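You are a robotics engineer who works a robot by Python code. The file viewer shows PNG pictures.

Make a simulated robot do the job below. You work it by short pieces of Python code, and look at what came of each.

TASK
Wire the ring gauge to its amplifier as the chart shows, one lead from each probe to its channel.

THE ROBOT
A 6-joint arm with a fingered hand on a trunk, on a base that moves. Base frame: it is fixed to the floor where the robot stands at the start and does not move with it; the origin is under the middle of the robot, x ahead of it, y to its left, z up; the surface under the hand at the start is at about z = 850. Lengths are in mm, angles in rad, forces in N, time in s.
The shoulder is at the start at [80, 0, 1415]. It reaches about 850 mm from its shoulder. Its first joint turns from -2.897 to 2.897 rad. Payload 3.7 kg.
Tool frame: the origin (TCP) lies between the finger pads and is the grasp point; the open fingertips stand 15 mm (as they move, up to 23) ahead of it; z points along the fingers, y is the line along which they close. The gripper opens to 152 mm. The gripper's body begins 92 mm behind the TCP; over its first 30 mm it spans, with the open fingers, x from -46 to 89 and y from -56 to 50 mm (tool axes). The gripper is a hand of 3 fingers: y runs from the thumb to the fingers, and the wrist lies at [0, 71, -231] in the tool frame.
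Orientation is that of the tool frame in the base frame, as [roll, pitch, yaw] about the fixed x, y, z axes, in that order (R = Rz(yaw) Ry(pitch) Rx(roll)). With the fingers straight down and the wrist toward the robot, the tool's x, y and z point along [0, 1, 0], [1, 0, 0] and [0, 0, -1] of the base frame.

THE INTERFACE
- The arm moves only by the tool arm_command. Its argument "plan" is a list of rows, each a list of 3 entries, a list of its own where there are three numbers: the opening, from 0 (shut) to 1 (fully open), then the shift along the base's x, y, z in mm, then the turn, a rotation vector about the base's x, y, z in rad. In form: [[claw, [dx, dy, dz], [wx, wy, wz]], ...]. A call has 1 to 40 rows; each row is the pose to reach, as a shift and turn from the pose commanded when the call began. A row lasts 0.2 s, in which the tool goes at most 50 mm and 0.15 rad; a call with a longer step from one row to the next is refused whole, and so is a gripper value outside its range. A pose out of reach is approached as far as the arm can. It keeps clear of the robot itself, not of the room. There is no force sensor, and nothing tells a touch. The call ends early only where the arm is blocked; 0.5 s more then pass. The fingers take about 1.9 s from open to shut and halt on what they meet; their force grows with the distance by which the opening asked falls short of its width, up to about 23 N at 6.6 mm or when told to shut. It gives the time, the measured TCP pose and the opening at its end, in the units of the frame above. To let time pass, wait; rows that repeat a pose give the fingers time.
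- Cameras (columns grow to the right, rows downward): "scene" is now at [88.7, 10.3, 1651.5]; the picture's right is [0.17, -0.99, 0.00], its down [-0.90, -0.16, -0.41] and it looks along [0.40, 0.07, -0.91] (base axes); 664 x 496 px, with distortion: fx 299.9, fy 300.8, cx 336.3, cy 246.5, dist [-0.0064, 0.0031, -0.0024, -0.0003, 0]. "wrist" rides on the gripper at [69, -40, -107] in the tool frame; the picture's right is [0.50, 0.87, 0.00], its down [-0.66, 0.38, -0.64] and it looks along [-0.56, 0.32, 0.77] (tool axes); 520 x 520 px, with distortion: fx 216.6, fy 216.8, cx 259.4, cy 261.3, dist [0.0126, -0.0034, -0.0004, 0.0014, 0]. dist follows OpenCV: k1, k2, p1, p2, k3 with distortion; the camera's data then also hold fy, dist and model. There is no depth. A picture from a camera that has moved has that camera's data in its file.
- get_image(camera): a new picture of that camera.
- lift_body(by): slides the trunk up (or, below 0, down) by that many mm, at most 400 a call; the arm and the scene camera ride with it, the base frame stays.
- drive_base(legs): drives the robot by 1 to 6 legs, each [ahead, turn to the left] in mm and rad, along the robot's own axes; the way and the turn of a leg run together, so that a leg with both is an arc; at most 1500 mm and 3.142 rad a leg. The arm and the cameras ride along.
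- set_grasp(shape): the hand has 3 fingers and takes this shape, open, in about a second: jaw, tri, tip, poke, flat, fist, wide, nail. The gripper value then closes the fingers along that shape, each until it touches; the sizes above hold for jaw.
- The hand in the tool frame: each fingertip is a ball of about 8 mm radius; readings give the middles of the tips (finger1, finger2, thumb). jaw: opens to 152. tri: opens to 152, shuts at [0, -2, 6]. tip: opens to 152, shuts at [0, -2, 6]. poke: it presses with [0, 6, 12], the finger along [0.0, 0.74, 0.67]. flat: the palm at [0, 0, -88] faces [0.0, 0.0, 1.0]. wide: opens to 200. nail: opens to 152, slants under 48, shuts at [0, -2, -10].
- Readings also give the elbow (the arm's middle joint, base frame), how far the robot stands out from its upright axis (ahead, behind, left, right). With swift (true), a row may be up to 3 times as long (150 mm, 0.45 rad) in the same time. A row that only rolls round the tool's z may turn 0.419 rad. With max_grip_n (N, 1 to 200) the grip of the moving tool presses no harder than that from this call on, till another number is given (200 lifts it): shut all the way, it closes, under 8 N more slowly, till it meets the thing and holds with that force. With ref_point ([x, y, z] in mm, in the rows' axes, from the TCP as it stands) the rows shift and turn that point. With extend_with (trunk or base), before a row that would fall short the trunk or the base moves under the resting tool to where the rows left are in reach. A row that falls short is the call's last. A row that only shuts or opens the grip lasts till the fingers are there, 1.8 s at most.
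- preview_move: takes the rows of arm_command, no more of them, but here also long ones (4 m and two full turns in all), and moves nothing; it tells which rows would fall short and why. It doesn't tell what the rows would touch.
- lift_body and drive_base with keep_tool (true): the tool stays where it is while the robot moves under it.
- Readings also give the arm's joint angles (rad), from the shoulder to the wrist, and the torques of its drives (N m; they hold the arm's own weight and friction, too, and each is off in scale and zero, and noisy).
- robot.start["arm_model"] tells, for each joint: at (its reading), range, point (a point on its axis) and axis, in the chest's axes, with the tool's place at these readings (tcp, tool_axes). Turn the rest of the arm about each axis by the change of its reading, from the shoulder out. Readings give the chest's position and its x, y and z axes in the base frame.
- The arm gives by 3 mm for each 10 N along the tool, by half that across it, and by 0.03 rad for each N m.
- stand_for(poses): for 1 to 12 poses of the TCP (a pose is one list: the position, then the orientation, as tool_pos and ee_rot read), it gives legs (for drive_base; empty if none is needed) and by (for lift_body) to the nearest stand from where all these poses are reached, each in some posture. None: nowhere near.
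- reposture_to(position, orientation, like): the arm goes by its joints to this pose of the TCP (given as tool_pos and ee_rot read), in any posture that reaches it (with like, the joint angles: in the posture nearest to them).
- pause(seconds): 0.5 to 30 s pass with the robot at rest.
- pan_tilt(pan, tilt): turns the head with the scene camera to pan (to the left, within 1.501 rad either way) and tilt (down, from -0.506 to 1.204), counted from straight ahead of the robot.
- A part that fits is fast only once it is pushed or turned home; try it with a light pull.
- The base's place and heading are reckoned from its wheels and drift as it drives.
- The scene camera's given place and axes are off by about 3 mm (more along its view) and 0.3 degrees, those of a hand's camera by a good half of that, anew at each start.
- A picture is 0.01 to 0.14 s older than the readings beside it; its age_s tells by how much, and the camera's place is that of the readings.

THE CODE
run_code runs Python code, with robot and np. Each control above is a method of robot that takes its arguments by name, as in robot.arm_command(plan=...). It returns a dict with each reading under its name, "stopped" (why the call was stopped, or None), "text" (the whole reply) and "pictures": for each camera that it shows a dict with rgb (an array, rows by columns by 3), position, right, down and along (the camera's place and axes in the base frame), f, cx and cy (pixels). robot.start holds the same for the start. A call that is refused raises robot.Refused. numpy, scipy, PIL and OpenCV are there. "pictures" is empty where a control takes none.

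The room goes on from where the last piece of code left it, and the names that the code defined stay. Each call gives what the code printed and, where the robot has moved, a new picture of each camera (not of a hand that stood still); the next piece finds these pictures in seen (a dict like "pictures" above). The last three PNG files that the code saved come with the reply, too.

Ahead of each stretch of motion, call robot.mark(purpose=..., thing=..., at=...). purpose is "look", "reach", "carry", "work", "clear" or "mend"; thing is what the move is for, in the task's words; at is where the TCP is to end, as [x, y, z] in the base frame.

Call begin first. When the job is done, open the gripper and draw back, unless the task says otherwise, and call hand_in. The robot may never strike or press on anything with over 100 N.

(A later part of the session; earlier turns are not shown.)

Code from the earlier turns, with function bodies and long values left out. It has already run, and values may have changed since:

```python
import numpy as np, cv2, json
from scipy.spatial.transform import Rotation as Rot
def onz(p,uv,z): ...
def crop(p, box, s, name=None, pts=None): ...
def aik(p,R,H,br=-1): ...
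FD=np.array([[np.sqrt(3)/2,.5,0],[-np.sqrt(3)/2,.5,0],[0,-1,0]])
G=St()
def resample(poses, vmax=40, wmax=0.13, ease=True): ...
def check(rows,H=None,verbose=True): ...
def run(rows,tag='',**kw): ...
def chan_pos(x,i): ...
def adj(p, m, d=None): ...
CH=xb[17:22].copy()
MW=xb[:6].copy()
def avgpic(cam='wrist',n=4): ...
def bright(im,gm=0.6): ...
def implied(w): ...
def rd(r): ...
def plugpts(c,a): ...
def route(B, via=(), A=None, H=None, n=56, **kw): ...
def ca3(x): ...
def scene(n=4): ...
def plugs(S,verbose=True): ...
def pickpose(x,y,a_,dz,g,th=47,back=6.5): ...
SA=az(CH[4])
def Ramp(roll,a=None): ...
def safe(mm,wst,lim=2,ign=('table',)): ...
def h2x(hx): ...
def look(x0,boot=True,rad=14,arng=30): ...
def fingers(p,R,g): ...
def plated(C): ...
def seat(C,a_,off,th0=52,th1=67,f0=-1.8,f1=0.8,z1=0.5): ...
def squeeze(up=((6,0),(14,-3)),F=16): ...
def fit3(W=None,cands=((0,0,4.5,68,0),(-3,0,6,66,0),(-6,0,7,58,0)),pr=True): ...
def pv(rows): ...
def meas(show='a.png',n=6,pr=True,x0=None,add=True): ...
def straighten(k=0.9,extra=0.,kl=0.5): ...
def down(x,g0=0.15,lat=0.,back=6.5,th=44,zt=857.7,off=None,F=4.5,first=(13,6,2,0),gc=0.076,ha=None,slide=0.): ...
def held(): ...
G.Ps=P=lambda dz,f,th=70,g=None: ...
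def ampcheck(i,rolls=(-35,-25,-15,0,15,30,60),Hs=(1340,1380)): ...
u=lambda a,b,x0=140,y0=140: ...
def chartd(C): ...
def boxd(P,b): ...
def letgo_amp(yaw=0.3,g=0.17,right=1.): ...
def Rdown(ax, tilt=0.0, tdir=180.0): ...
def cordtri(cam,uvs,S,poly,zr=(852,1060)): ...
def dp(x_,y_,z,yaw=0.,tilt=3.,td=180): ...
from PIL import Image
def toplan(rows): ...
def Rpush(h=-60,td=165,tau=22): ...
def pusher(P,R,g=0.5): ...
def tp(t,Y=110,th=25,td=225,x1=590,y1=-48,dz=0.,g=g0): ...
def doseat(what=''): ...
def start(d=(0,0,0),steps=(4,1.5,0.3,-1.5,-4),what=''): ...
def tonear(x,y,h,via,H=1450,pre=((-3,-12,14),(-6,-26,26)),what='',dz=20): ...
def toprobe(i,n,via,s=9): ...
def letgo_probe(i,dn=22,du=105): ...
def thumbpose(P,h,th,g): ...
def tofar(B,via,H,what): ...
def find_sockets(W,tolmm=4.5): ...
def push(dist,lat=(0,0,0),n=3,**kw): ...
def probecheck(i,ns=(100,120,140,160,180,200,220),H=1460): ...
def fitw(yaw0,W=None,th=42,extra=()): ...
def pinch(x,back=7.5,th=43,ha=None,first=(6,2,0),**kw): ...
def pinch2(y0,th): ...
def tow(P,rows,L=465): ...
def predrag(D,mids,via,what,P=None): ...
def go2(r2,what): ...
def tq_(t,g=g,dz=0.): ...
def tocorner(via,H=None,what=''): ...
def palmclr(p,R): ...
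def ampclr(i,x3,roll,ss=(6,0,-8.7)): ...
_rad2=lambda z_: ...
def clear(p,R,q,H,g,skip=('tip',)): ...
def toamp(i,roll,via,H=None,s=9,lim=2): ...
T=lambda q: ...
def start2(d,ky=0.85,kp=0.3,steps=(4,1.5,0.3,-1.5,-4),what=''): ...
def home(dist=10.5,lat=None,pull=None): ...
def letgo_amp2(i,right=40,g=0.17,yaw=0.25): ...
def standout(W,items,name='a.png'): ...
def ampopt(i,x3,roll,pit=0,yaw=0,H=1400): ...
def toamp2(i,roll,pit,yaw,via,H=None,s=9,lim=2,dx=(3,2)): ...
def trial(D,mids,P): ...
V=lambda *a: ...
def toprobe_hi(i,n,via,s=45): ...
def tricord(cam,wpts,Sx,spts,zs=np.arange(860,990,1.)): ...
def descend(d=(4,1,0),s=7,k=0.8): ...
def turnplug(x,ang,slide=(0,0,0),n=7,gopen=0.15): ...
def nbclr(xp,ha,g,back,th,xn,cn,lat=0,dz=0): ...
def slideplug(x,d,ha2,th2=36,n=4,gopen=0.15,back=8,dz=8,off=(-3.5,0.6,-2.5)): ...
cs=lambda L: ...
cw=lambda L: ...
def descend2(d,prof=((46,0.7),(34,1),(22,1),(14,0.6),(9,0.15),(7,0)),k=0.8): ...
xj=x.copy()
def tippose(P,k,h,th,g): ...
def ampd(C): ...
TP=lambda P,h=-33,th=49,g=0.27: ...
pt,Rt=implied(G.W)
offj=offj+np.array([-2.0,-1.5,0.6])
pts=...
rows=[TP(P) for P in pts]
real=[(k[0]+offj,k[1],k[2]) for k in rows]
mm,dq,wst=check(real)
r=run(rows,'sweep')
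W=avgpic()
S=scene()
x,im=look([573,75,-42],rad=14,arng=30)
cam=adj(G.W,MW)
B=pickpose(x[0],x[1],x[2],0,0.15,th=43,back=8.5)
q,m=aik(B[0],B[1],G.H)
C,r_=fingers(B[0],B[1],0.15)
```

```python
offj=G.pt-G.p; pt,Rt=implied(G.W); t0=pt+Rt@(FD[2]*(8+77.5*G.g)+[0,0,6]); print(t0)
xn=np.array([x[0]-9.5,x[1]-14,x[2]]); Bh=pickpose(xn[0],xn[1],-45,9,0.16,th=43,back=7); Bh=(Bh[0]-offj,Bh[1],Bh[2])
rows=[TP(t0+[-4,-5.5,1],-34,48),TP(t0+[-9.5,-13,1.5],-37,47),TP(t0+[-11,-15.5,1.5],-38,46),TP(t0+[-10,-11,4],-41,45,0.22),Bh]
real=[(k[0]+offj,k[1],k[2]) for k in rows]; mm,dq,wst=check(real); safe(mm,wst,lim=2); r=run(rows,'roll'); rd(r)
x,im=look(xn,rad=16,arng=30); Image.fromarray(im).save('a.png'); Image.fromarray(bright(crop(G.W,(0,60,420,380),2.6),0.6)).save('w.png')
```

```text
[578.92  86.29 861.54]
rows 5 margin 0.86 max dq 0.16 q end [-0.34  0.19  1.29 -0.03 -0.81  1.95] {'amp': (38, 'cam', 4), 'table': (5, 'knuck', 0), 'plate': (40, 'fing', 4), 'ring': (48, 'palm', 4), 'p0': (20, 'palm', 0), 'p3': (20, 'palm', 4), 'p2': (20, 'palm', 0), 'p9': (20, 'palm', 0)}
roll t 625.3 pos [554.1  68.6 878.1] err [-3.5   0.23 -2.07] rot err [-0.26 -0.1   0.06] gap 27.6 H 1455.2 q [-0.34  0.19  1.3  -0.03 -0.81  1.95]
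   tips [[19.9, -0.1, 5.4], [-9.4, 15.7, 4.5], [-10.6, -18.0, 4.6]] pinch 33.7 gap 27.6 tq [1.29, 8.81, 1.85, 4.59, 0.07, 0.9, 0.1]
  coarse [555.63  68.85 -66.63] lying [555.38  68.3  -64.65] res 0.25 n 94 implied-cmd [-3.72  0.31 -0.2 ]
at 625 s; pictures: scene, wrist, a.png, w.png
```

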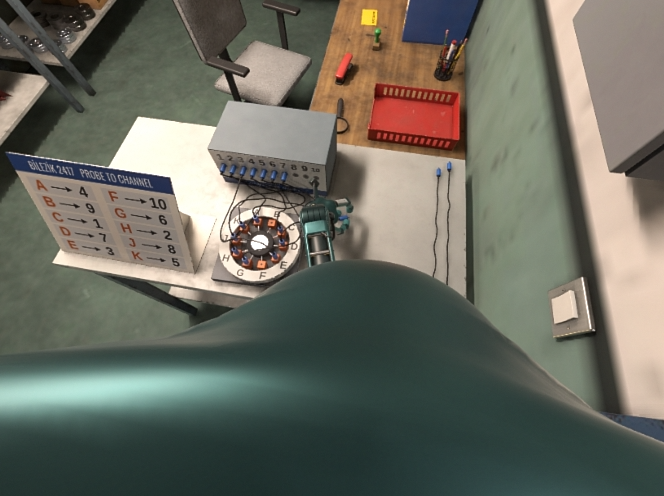

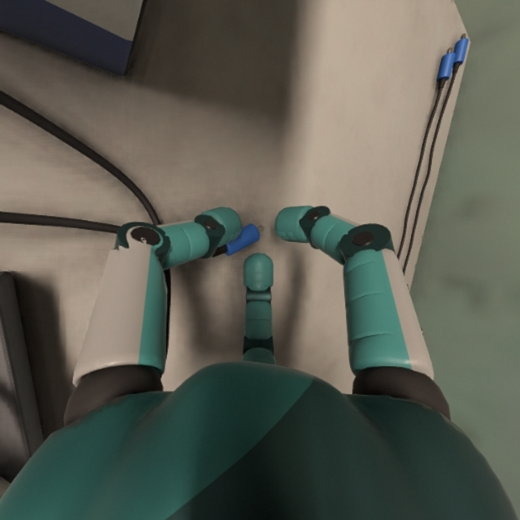

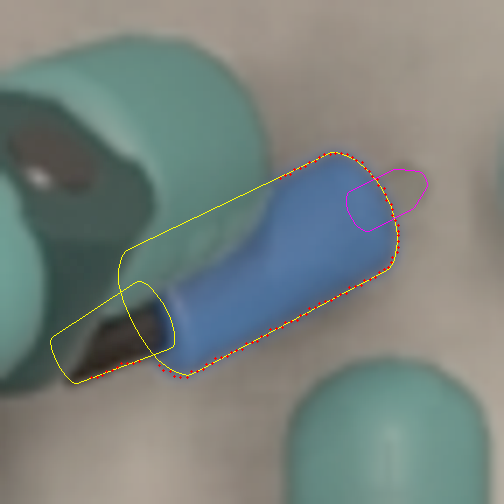

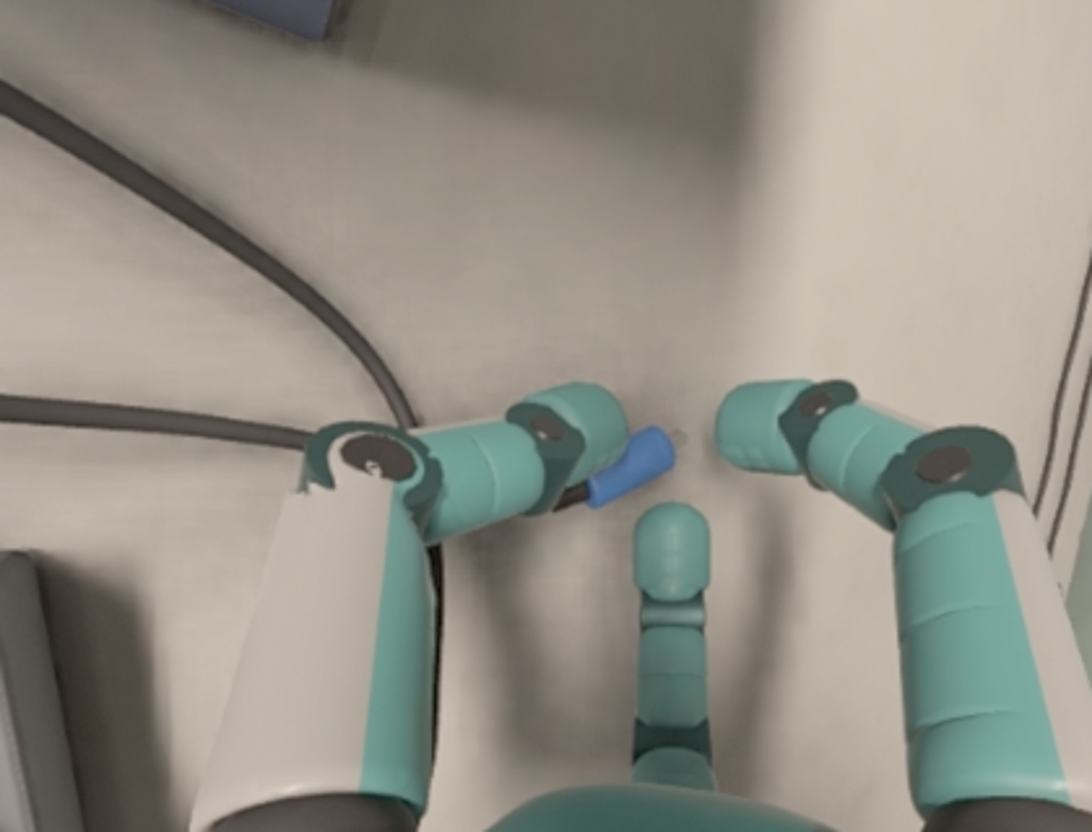

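```python
cam=adj(G.W,MW); cD=np.array([onz(cam,uv,853) for uv in [(125,178),(157,222),(167,272),(167,340)]]); cJ=np.array([onz(cam,uv,856) for uv in [(213,254),(116,228),(0,217)]]); print(cD.round(),cJ.round())
def cordclr(C,r_,cn): L_=np.vstack([np.linspace(a,b,30) for a,b in zip(cn[:-1],cn[1:])]); return round(float((np.linalg.norm(C[:,None]-L_[None],axis=2).min(1)-r_-2).min()),1)
for ha in (-64,-60,-56):
    B=pickpose(x[0],x[1],ha,0.2,0.16,th=43,back=8.5); q,m=aik(B[0],B[1],G.H); C,r_=fingers(B[0],B[1],0.16); print(ha,round(m,2),cordclr(C,r_,cD),cordclr(C,r_,cJ),{k:v for k,v in clear(B[0],B[1],q,G.H,0.15).items() if v[0]<20})
```

```text
[[584. 137. 853.]
 [563. 122. 853.]
 [533. 116. 853.]
 [487. 115. 853.]] [[545.  87. 856.]
 [559. 141. 856.]
 [561. 180. 856.]]
-64 0.44 5.9 9.8 {'amp': (12, 'cam'), 'table': (0, 'knuck')}
-60 0.56 4.3 7.5 {'amp': (18, 'cam'), 'table': (0, 'knuck')}
-56 0.66 3.2 4.8 {'table': (0, 'knuck')}
at 625 s; pictures: none, as the robot has not moved
```

```python
robot.mark(purpose='reach',thing='second plug of the lead from probe J',at=[552.,75.,868.])
pinch(x,back=8.3,th=43,ha=-62,first=(8,5,2,0))
```

```text
pinch t 627.8 pos [553.6  75.9 869.1] err [-2.68  1.78  0.21] rot err [-0.22 -0.23  0.31] gap 18.0 H 1455.3 q [-0.43  0.32  1.06 -0.37 -0.78  2.5 ]
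   tips [[10.6, 0.2, 2.7], [-8.4, 13.4, 5.1], [-7.1, -12.4, 4.8]] pinch 25.9 gap 18.0 tq [1.56, 8.34, 1.91, 2.11, 0.26, 0.12, 0.31]
  x3 [-9.1   0.42 10.09 42.7   2.39] res 0.23 n 48/46 tipdist [15.83 13.03 13.07] delta -1.7 back 9.8 pin [14.09  1.73 27.4 ]
lift t 628.8 pos [551.7  75.2 882.9] err [-4.58  1.08 -2.99] rot err [-0.23  0.21  0.35] gap 16.5 H 1455.3 q [-0.43  0.3   1.16 -0.34 -0.85  2.46]
   tips [[12.4, -0.8, 4.2], [-7.8, 14.2, 5.6], [-7.1, -12.4, 4.8]] pinch 26.7 gap 16.5 tq [1.79, 10.06, 1.94, 3.77, -0.35, 0.78, 0.07]
  x3 [-10.99   0.61  11.84  43.35   1.82] res 0.15 n 53/46 tipdist [17.44 13.76 13.58] delta -3.0 back 9.8 pin [13.24  1.67 28.88]
at 629 s; pictures: scene, wrist, a.png
```

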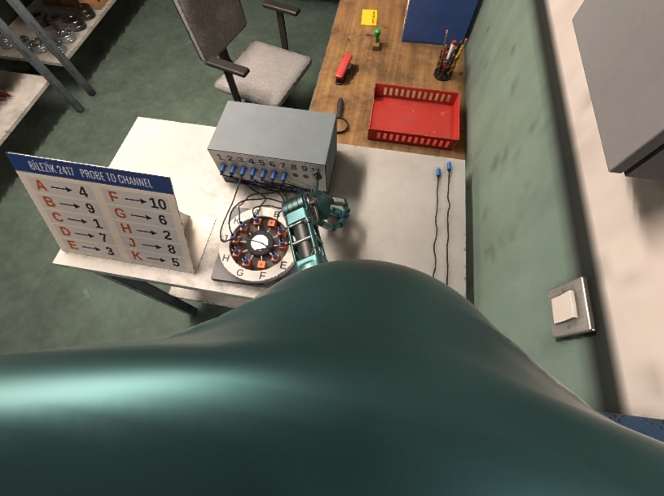

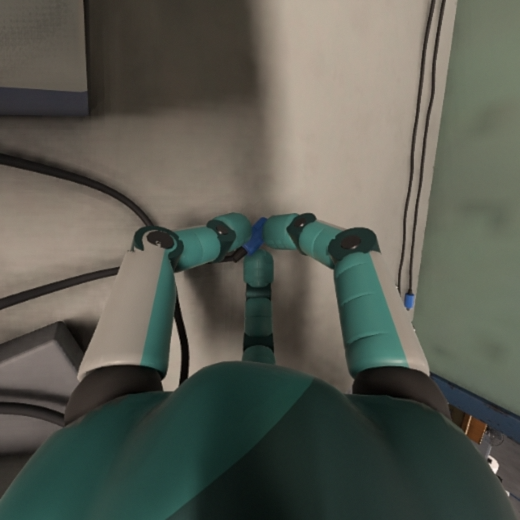

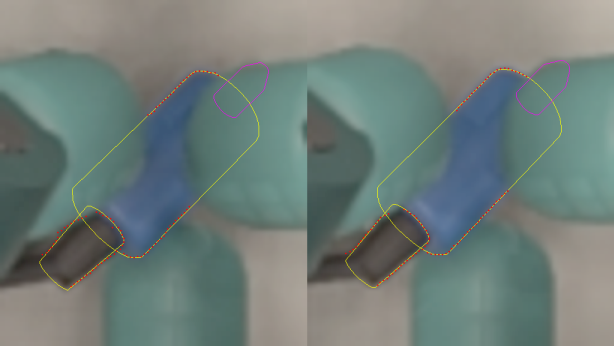

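```python
try: tocorner(via=[(560,85,950),(583,102,1035)],what='second plug of the lead from probe J')
except RuntimeError as ex: print(ex)
S=scene(); crop(S,(170,80,480,300),4,'s.png')
```

```text
rows 16 margin 0.14 max dq 0.19 q end [ 0.03  0.53  1.3   0.79 -1.82  0.24] {'amp': (14, 'cam', 0), 'table': (27, 'knuck', 0), 'plate': (52, 'fing', 0), 'ring': (55, 'palm', 0), 'p8': (20, 'palm', 2), 'p7': (20, 'palm', 3), 'p4': (20, 'palm', 1), 'p0': (20, 'palm', 0), 'p6': (20, 'palm', 3), 'p3': (20, 'palm', 0), 'p2': (20, 'palm', 0), 'p9': (20, 'palm', 1)}
every row is in reach
to corner t 632.5 pos [ 624.7  134.1 1036.2] err [-1.92  0.61 -2.99] rot err [ 0.04 -0.06  0.04] gap 13.9 H 1453.5 q [ 0.03  0.52  1.3   0.79 -1.82  0.24]
   tips [[12.3, -0.7, 5.1], [-7.8, 14.2, 5.6], [-6.9, -12.4, 6.8]] pinch 26.7 gap 13.9 tq [0.39, 11.06, 1.94, 4.36, 1.02, 0.26, 0.13]
  x3 [-13.56   0.95  14.43  43.18   0.69] res 0.20 n 51/43 tipdist [18.43 13.88 13.98] delta -4.1 back 9.8 pin [12.64  1.38 30.58]
[-2.53  0.71 -1.65]
at 632 s; pictures: scene, wrist, b.png, s.png
```

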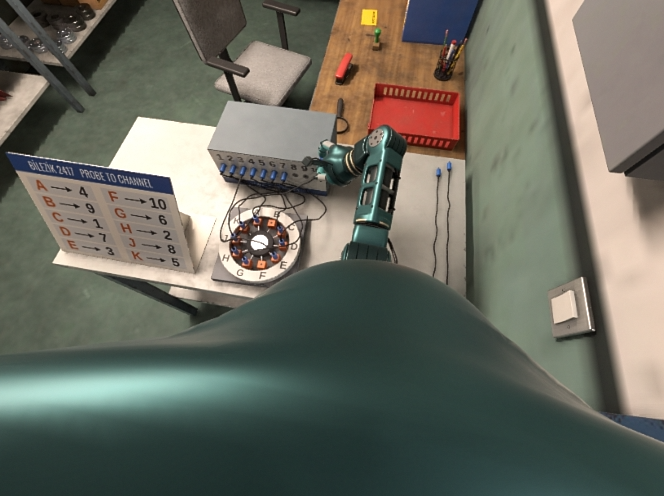

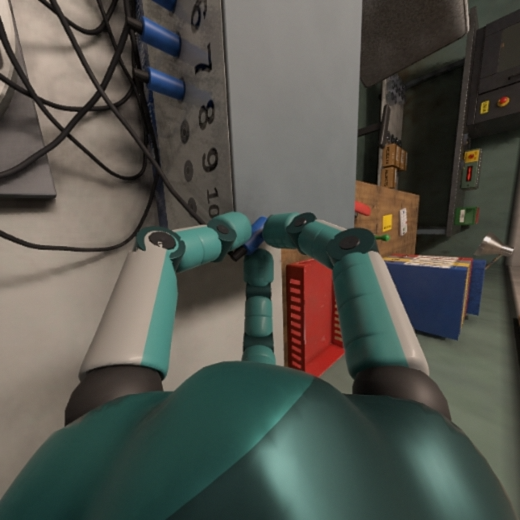

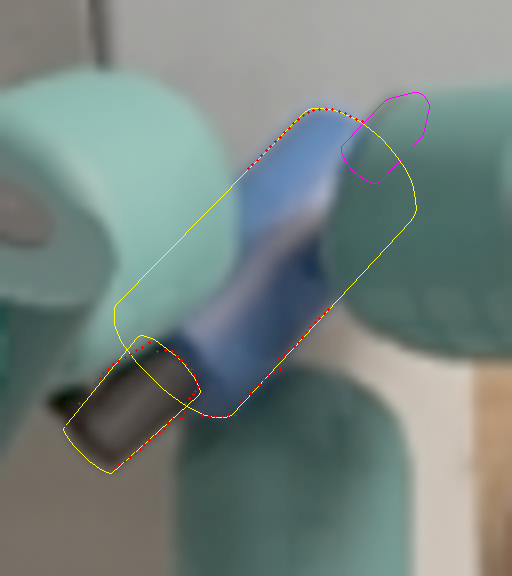

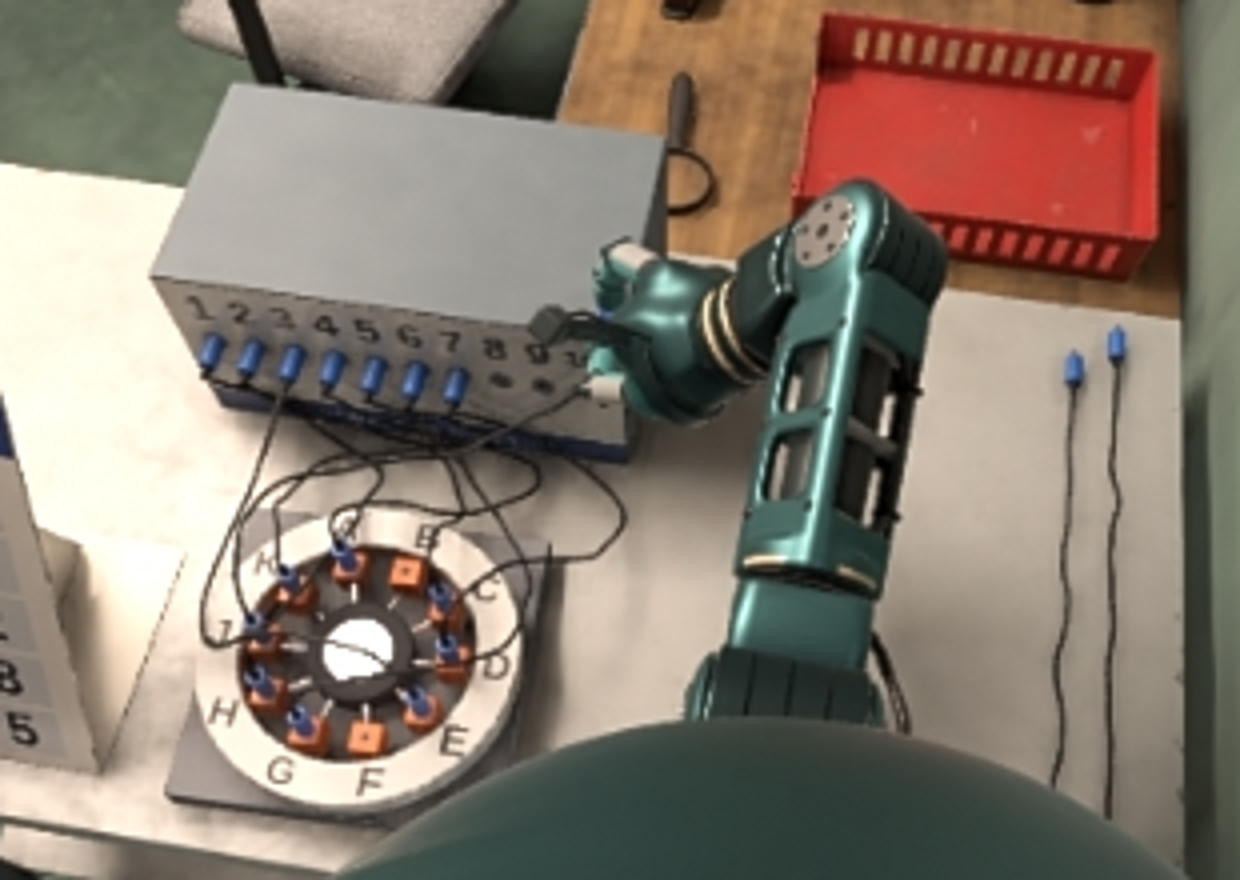

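```python
OFFS=np.array([-2.7,0.4,-0.7]); doseat('second plug of the lead from probe J')
x3=G.x3.copy(); x3[3]+=3; x3[4]+=2
for roll in (-36,-28,-20,-14):
    for pit,yaw in ((0,0),(2,0),(4,0),(2,2),(2,-2),(4,2)):
        print(roll,pit,yaw,ampopt(7,x3,roll,pit,yaw))
```

```text
touch t 633.3 pos [ 623.8  134.5 1029. ] err [-2.24  0.79 -0.68] rot err [ 0.03 -0.37  0.07] gap 14.7 H 1453.8 q [ 0.04  0.5   1.29  0.79 -1.78  0.2 ]
press t 634.5 pos [ 621.3  133.3 1017.7] err [-4.63 -0.32 -1.99] rot err [-0.17 -0.28  0.14] gap 14.1 H 1454.2 q [ 0.1   0.4   1.22  0.96 -1.58 -0.11]
   tips [[17.1, -0.6, 6.2], [-8.0, 12.7, 6.4], [-6.9, -12.4, 6.8]] pinch 25.1 gap 14.1 tq [1.25, 10.11, 1.47, 3.96, 0.97, 0.37, 0.16]
  x3 [ 1.54  0.58  6.41 67.43 -9.28] res 0.27 n 71/51 tipdist [14.27 14.55 15.51] pin tip [12.12 -3.92 31.44] 
squeeze t 636.2 pos [ 619.2  130.7 1032.5] err [-4.44 -0.99 -1.89] rot err [-0.23 -0.22  0.06] gap 14.3 H 1454.3 q [ 0.11  0.39  1.3   0.96 -1.62 -0.05]
   tips [[14.7, -0.5, 4.7], [-5.8, 10.2, 4.3], [-6.2, -10.3, 5.8]] pinch 20.5 gap 14.3 tq [1.57, 10.31, 1.69, 4.76, 1.42, 0.4, 0.01]
  x3 [ 2.47 -0.42  4.02 73.55 -5.8 ] res 0.21 n 51/47 tipdist [12.1  12.57 13.02] pin tip [ 9.67 -3.   30.35] 
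-36 0 0 ({'C': -4.3}, np.float64(9.0), np.float64(5.7), np.float64(0.83), {'ring': (9, 'fing'), 'p0': (8, 'cam'), 'p2': (1, 'flange')})
-36 2 0 ({'C': 0.8}, np.float64(9.6), np.float64(5.3), np.float64(0.87), {'ring': (13, 'fing'), 'p0': (10, 'cam'), 'p2': (7, 'flange')})
-36 4 0 ({'C': 2.4}, np.float64(10.3), np.float64(5.0), np.float64(0.9), {'p0': (14, 'cam'), 'p2': (13, 'flange')})
-36 2 2 ({'C': -2.4}, np.float64(10.4), np.float64(5.5), np.float64(0.91), {'ring': (13, 'fing'), 'p0': (7, 'cam'), 'p2': (6, 'flange')})
-36 2 -2 ({'C': 1.9}, np.float64(8.9), np.float64(5.1), np.float64(0.82), {'ring': (13, 'fing'), 'p0': (14, 'cam'), 'p2': (9, 'flange')})
-36 4 2 ({'C': 1.1}, np.float64(11.0), np.float64(5.2), np.float64(0.94), {'p0': (11, 'cam')})
-28 0 0 ({'C': -1.2}, np.float64(11.3), np.float64(5.7), np.float64(0.9), {'ring': (14, 'fing'), 'p2': (3, 'flange')})
-28 2 0 ({'C': 1.9}, np.float64(10.5), np.float64(5.3), np.float64(0.94), {'p2': (9, 'flange')})
-28 4 0 ({'C': 5.1}, np.float64(9.6), np.float64(5.0), np.float64(0.97), {})
-28 2 2 ({'C': 1.0}, np.float64(11.4), np.float64(5.5), np.float64(0.98), {'p2': (8, 'flange')})
-28 2 -2 ({'C': 3.1}, np.float64(9.5), np.float64(5.2), np.float64(0.9), {'p2': (11, 'flange')})
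-28 4 2 ({'C': 3.0}, np.float64(10.7), np.float64(5.1), np.float64(1.01), {})
-20 0 0 ({'C': 0.2}, np.float64(8.0), np.float64(5.7), np.float64(0.95), {'p2': (5, 'flange')})
-20 2 0 ({'C': 2.8}, np.float64(7.2), np.float64(5.3), np.float64(0.99), {'p2': (11, 'flange')})
-20 4 0 ({'C': 6.7}, np.float64(6.3), np.float64(4.9), np.float64(1.03), {})
-20 2 2 ({'C': 1.8}, np.float64(8.1), np.float64(5.4), np.float64(1.02), {'p2': (11, 'flange')})
-20 2 -2 ({'C': 4.4}, np.float64(6.2), np.float64(5.2), np.float64(0.96), {'p2': (12, 'flange')})
-20 4 2 ({'C': 5.7}, np.float64(7.4), np.float64(5.0), np.float64(1.06), {})
-14 0 0 ({'C': 1.6}, np.float64(5.5), np.float64(5.7), np.float64(0.98), {'p2': (6, 'flange')})
-14 2 0 ({'C': 4.1}, np.float64(4.6), np.float64(5.3), np.float64(1.02), {'p2': (12, 'flange')})
-14 4 0 ({'C': 7.6}, np.float64(3.8), np.float64(4.9), np.float64(1.06), {})
-14 2 2 ({'C': 3.0}, np.float64(5.6), np.float64(5.3), np.float64(1.05), {'p2': (12, 'flange')})
-14 2 -2 ({'C': 5.4}, np.float64(3.7), np.float64(5.2), np.float64(0.99), {'p2': (13, 'flange')})
-14 4 2 ({'C': 6.7}, np.float64(4.9), np.float64(4.9), np.float64(1.09), {})
at 636 s; pictures: scene, wrist, a.png
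```

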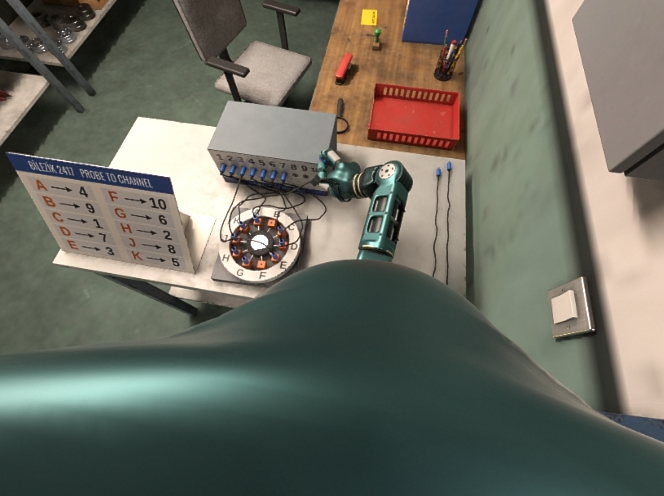

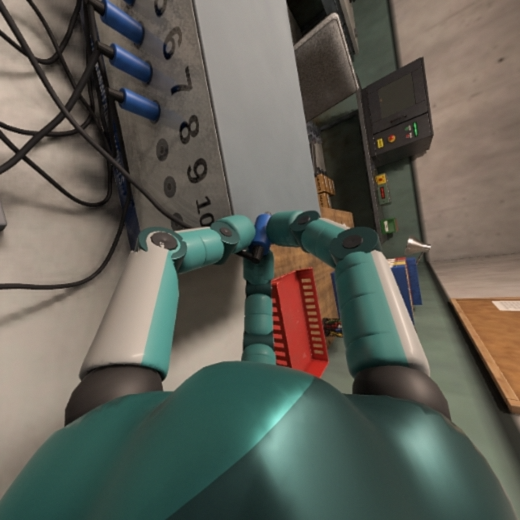

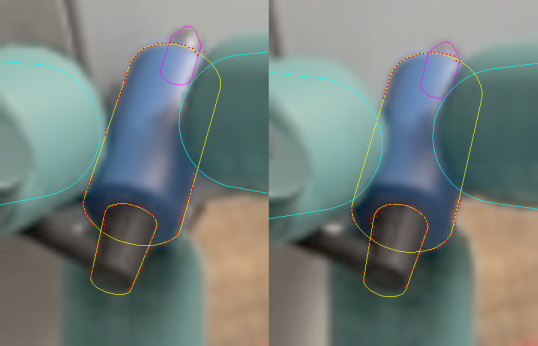

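```python
def toamp3(i,roll,pit,yaw,via,s=8,lim=2,dx=(3,2),d=(2.5,0.1,3.7)):
    x3=G.x3.copy(); x3[3]+=dx[0]; x3[4]+=dx[1]; c,a=ca3(x3)
    G.S=chan_pos(CH,i); G.Sa=SA; G.Rs=Rot.from_rotvec([0,np.radians(pit),np.radians(yaw)]).as_matrix()@Ramp(roll,a)
    B=(G.S-SA*s-G.Rs@plugpts(c,a)+np.array(d),G.Rs,G.g)
    rows=resample(route(B,via=via),vmax=34,wmax=0.13); mm,dq,wst=check(rows); safe(mm,wst,lim=lim,ign=('table','amp')); assert wst['amp'][0]>=2 and mm>0.15 and pv(rows)
    robot.mark(purpose='carry',thing='plug to channel %d'%(i+1),at=[float(v) for v in B[0]])
    r=run(rows,'to ch'); rd(G.r); G.TL=G.TL[-1:]; e=meas(); print('palm',palmclr(G.pt,G.Rt)); S=scene(); crop(S,(170,80,480,300),4,'s.png'); return e
print(ampopt(7,x3,-17,5,0,H=G.H))
e=toamp3(7,-17,5,0,[(600,165,1055),(585,212,1020)])
```

```text
({'C': 9.0}, np.float64(4.7), np.float64(4.7), np.float64(0.68), {})
rows 10 margin 0.36 max dq 0.25 q end [-0.61  0.22  1.24 -0.16 -0.66  1.26] {'amp': (17, 'knuck', 0), 'plate': (46, 'fing', 9), 'ring': (29, 'fing', 9), 'p8': (20, 'palm', 6), 'p7': (20, 'palm', 5), 'p4': (20, 'palm', 4), 'c6': (5, 'knuck', 8), 'p0': (20, 'palm', 8), 'p6': (20, 'palm', 5), 'p3': (20, 'palm', 5), 'c5': (32, 'knuck', 8), 'p2': (12, 'palm', 9), 'p9': (58, 'cam', 9)}
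every row is in reach
to ch t 638.7 pos [585.9 230.7 948.2] err [-3.55  1.45 -2.  ] rot err [ 0.13 -0.14 -0.08] gap 13.9 H 1454.4 q [-0.62  0.22  1.23 -0.18 -0.65  1.28]
   tips [[14.7, -0.5, 4.7], [-5.8, 10.2, 4.3], [-5.4, -9.4, 5.2]] pinch 19.5 gap 13.9 tq [1.49, 7.99, 1.83, 3.47, -0.08, 0.62, 0.05]
  x3 [ 2.4   0.13  4.96 76.75 -4.39] res 0.39 n 46/53 tipdist [12.29 12.34 12.79] pin tip [ 8.44 -1.9  31.68] 
  locate  arc 38 sd [0.59 0.41 0.31] res 0.9 tool-cmd [-2.92  1.57 -2.02]
  tip-socket [-7.56  0.86  1.27] axis off 5.2 deg [ 1.    0.01 -0.09]
palm {'C': 9.3}
at 639 s; pictures: scene, wrist, a.png, s.png
```

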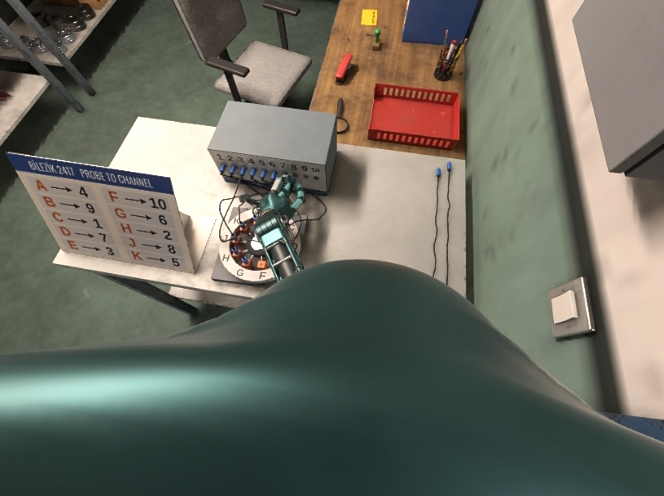

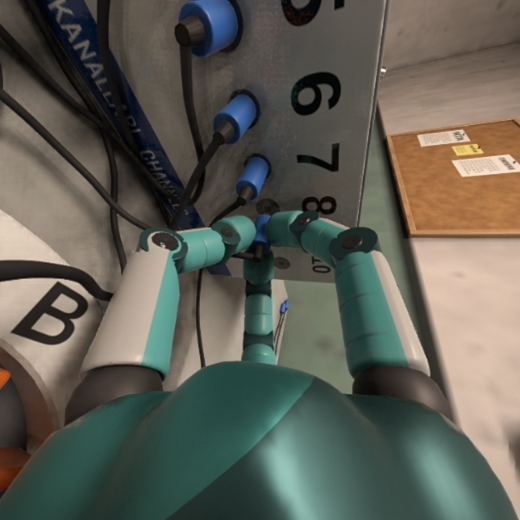

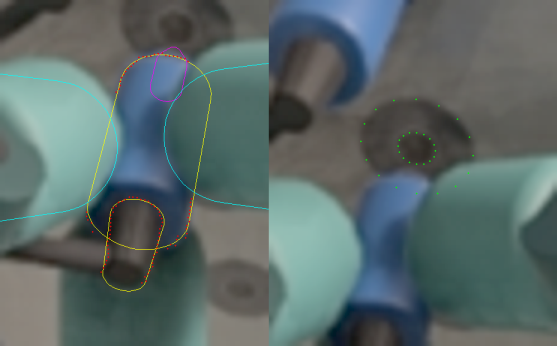

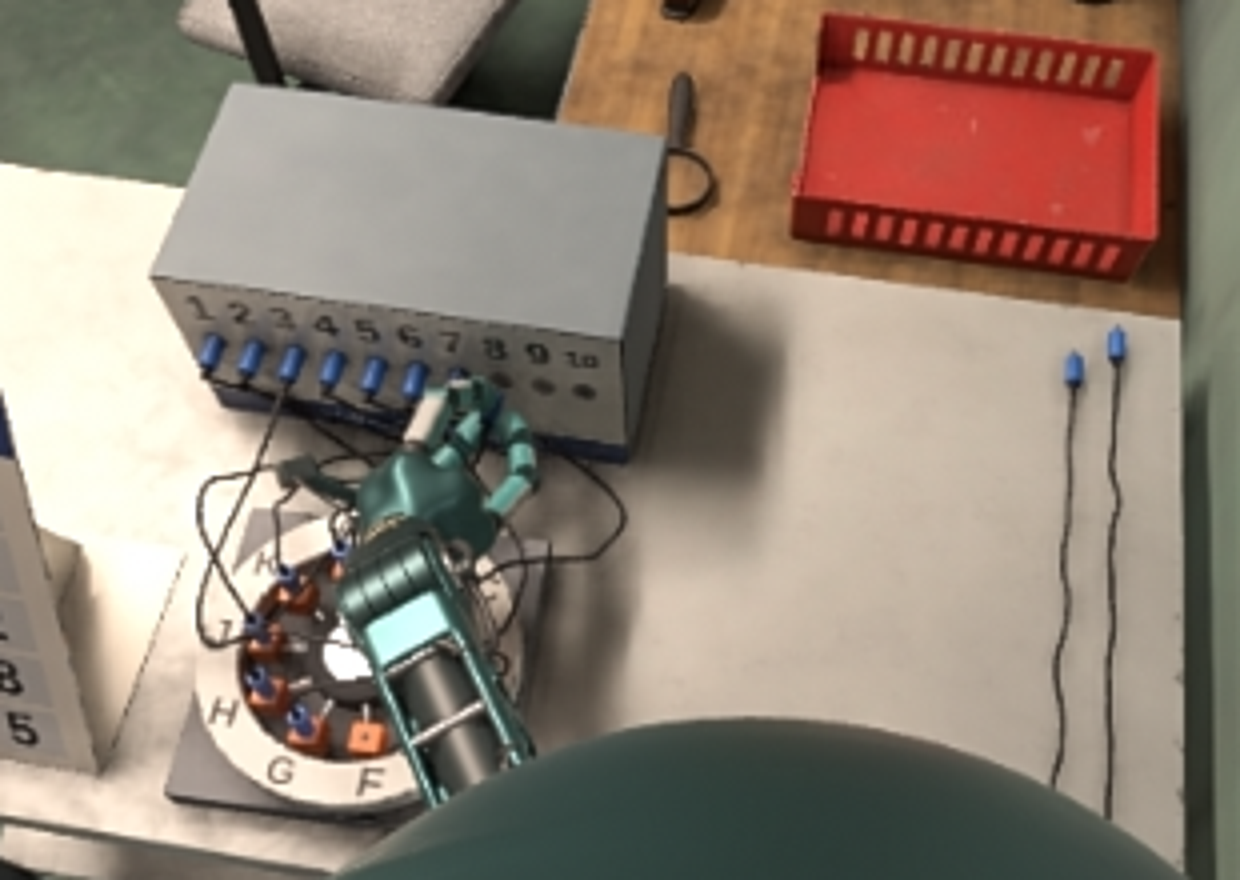

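```python
e=start2(V(0,0.9,0.7),ky=0.6,kp=0.45,what='plug into channel 8')
print(palmclr(G.pt,G.Rt))
```

```text
[{'C': 7.8}, {'C': 8.8}, {'C': 10.7}, {'C': 15.9}]
rows 7 margin 0.64 max dq 0.04 q end [-0.6   0.27  1.14 -0.19 -0.56  1.27] {'amp': (6, 'knuck', 6), 'plate': (43, 'fing', 1), 'ring': (27, 'fing', 1), 'c4': (52, 'fing', 6), 'p4': (44, 'flange', 1), 'c6': (4, 'knuck', 6), 'p0': (20, 'palm', 0), 'p3': (20, 'palm', 0), 'c5': (27, 'fing', 6), 'p2': (9, 'palm', 1), 'p9': (54, 'cam', 1)}
in t 640.4 pos [595.  231.1 945.2] err [-5.95  1.74 -3.09] rot err [0.13 0.26 0.19] gap 13.9 H 1454.7 q [-0.61  0.24  1.16 -0.2  -0.57  1.28]
   tips [[14.0, 0.2, 4.7], [-5.8, 10.2, 4.3], [-5.4, -9.4, 5.2]] pinch 19.5 gap 13.9 tq [2.38, 8.1, 1.75, 3.49, -0.13, 0.85, 0.13]
  x3 [ 2.27 -0.04  4.88 76.04 -5.95] res 0.32 n 47/52 tipdist [12.15 12.27 12.4 ] pin tip [ 8.6  -2.77 31.46] 
  locate d6 arc 26 sd [0.48 0.35 0.26] res 1.1 tool-cmd [-5.82  1.1  -2.35]
  tip-socket [0.97 1.64 0.05] axis off 3.8 deg [ 1.    0.04 -0.05]
{'C': 10.5}
at 640 s; pictures: scene, wrist, a.png
```

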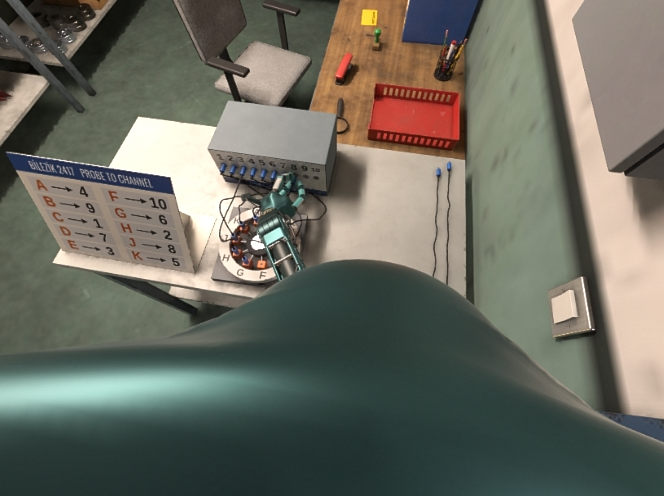

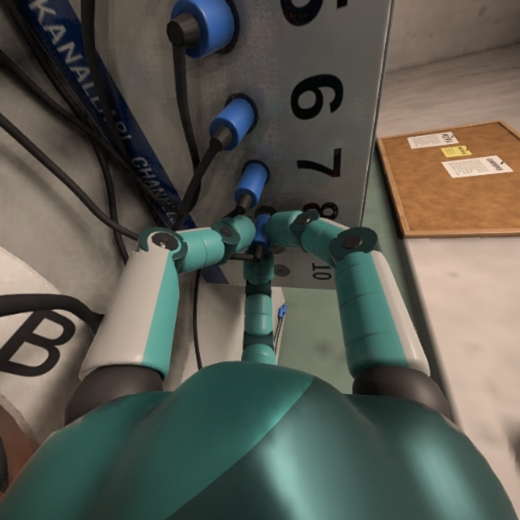

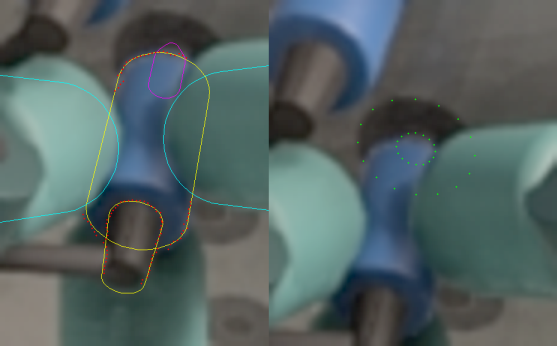

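```python
r=push(5,lat=(0,-0.3,0)); e=meas(); print(palmclr(G.pt,G.Rt))
```

```text
push t 641.3 pos [597.5 231.2 946.6] err [-8.45  2.13 -1.69] rot err [0.16 0.2  0.27] gap 14.4 H 1455.3 q [-0.61  0.26  1.14 -0.19 -0.56  1.27]
   tips [[14.0, 0.2, 4.7], [-5.8, 10.2, 4.3], [-5.3, -9.8, 3.3]] pinch 20.0 gap 14.4 tq [3.82, 10.57, 2.16, 4.22, -0.15, 1.23, 0.08]
  x3 [ 2.18  0.15  4.57 77.27 -4.51] res 0.31 n 34/52 tipdist [12.16 12.21 12.43] pin tip [ 7.91 -1.9  31.35] 
  locate d6 arc 19 sd [0.47 0.34 0.25] res 0.5 tool-cmd [-8.38  1.7  -2.57]
  tip-socket [ 3.07  1.04 -0.45] axis off 3.8 deg [ 1.    0.02 -0.06]
{'C': 11.6}
at 641 s; pictures: scene, wrist, a.png
```

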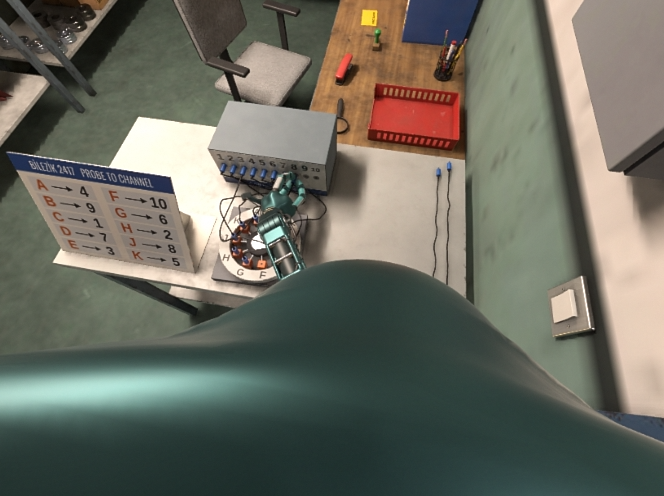

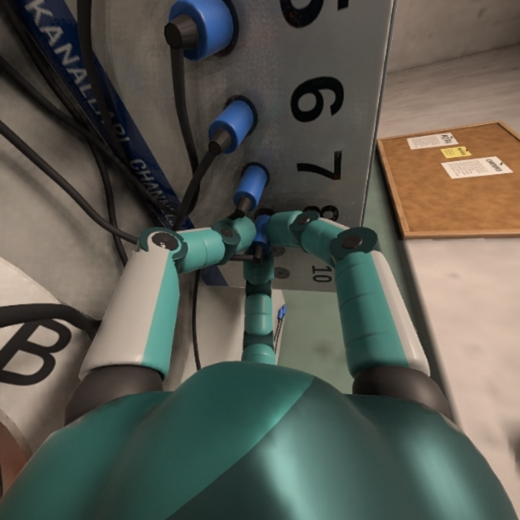

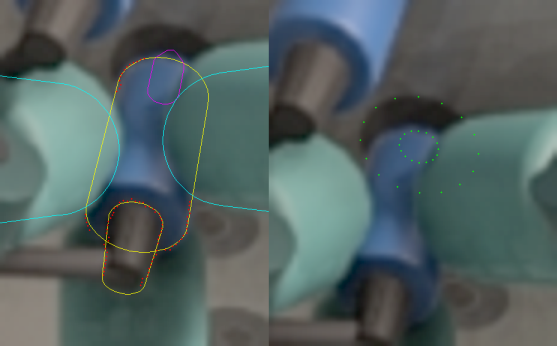

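```python
G.off=G.off+np.array([-1.5,0,0])
print(home(9.5,lat=(0,0.2,-1.1),pull=5.0))
```

```text
push t 642.3 pos [604.7 230.4 945.2] err [-10.75   1.1   -1.99] rot err [0.03 0.15 0.25] gap 14.6 H 1454.5 q [-0.59  0.28  1.1  -0.18 -0.54  1.25]
   tips [[13.7, -0.5, 3.9], [-5.8, 10.2, 4.3], [-5.3, -9.8, 3.3]] pinch 20.0 gap 14.6 tq [6.02, 11.26, 2.15, 4.46, -0.46, 1.35, 0.09]
  x3 [ 2.29 -0.01  4.54 72.17 -7.21] res 0.28 n 42/49 tipdist [11.88 11.97 12.34] pin tip [10.2  -3.28 30.59] 
  locate d6 c9 arc 0 sd [0.43 0.33 0.33] res 2.1 tool-cmd [-11.67   1.44  -3.2 ]
  tip-socket [ 9.25  3.   -0.31] axis off 4.7 deg [1.   0.08 0.  ]
  depth 9.3, give 7.3
push t 643.2 pos [602.5 228.9 945.9] err [-0.69 -0.37 -1.29] rot err [0.16 0.01 0.23] gap 14.3 H 1455.5 q [-0.6   0.26  1.14 -0.19 -0.55  1.26]
   tips [[13.7, 0.1, 5.3], [-5.8, 10.2, 4.3], [-5.9, -9.8, 4.1]] pinch 19.9 gap 14.3 tq [0.99, 6.9, 1.8, 2.63, 0.32, 0.28, 0.31]
  x3 [ 2.27 -0.11  5.76 74.31 -8.94] res 0.30 n 46/49 tipdist [11.99 12.02 12.34] pin tip [ 9.55 -4.35 31.93] 
  locate d6 arc 0 sd [0.76 0.44 0.25] res 0.0 tool-cmd [-0.96  0.53 -1.49]
  tip-socket [8.86 2.75 0.16] axis off 6.2 deg [ 0.99  0.1  -0.04]
  pulled: depth 8.9, give -3.5
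True
at 643 s; pictures: scene, wrist, a.png
```

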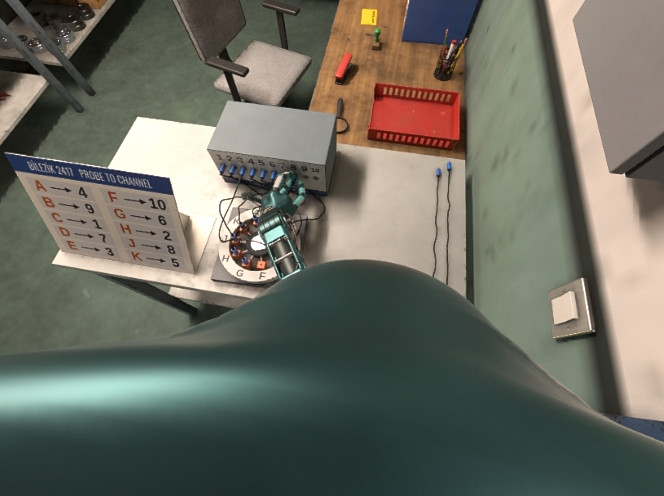

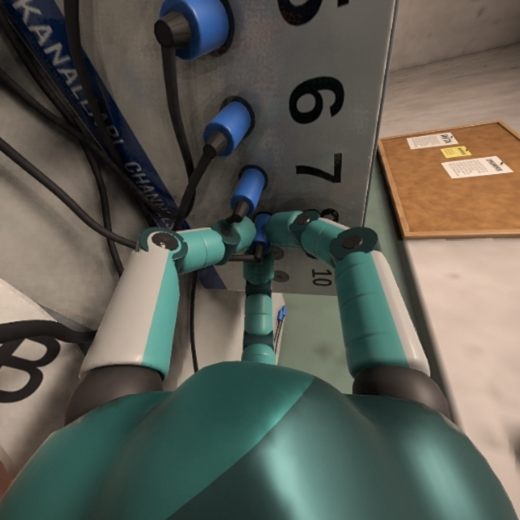

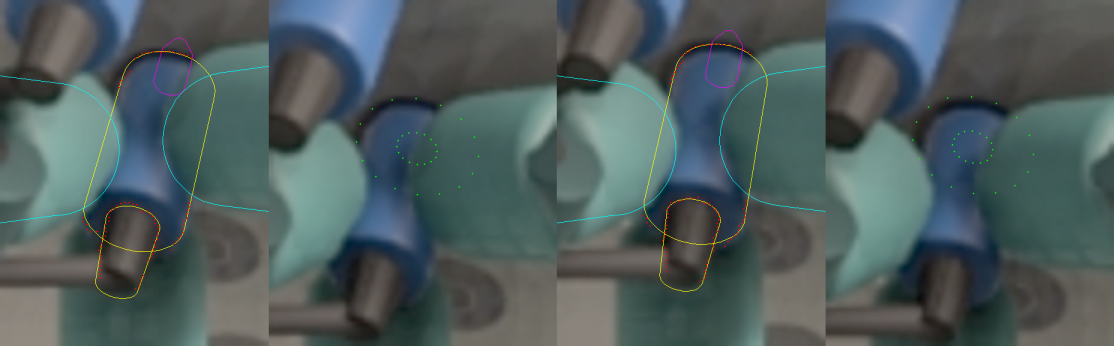

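```python
letgo_amp2(7)
o=standout(G.W,[('c',5),('c',6),('c',7)])
```

```text
rows 7 margin 0.64 max dq 0.15 q end [-0.35  0.15  1.76  0.35 -1.33  0.75] {'amp': (7, 'knuck', 0), 'plate': (43, 'fing', 1), 'ring': (26, 'fing', 2), 'c4': (53, 'fing', 0), 'c7': (9, 'knuck', 0), 'p7': (20, 'palm', 3), 'p4': (20, 'palm', 3), 'c6': (7, 'knuck', 0), 'p0': (20, 'palm', 0), 'p6': (20, 'palm', 4), 'p3': (20, 'palm', 2), 'c5': (27, 'fing', 0), 'p2': (16, 'flange', 0)}
every row is in reach
let go t 645.3 pos [ 568.7  190.6 1015.9] err [-2.49  1.33 -3.29] rot err [-0.09  0.17  0.35] gap 23.6 H 1455.8 q [-0.36  0.14  1.76  0.35 -1.32  0.74]
at 645 s; pictures: scene, wrist, w.png, s.png, a.png
```

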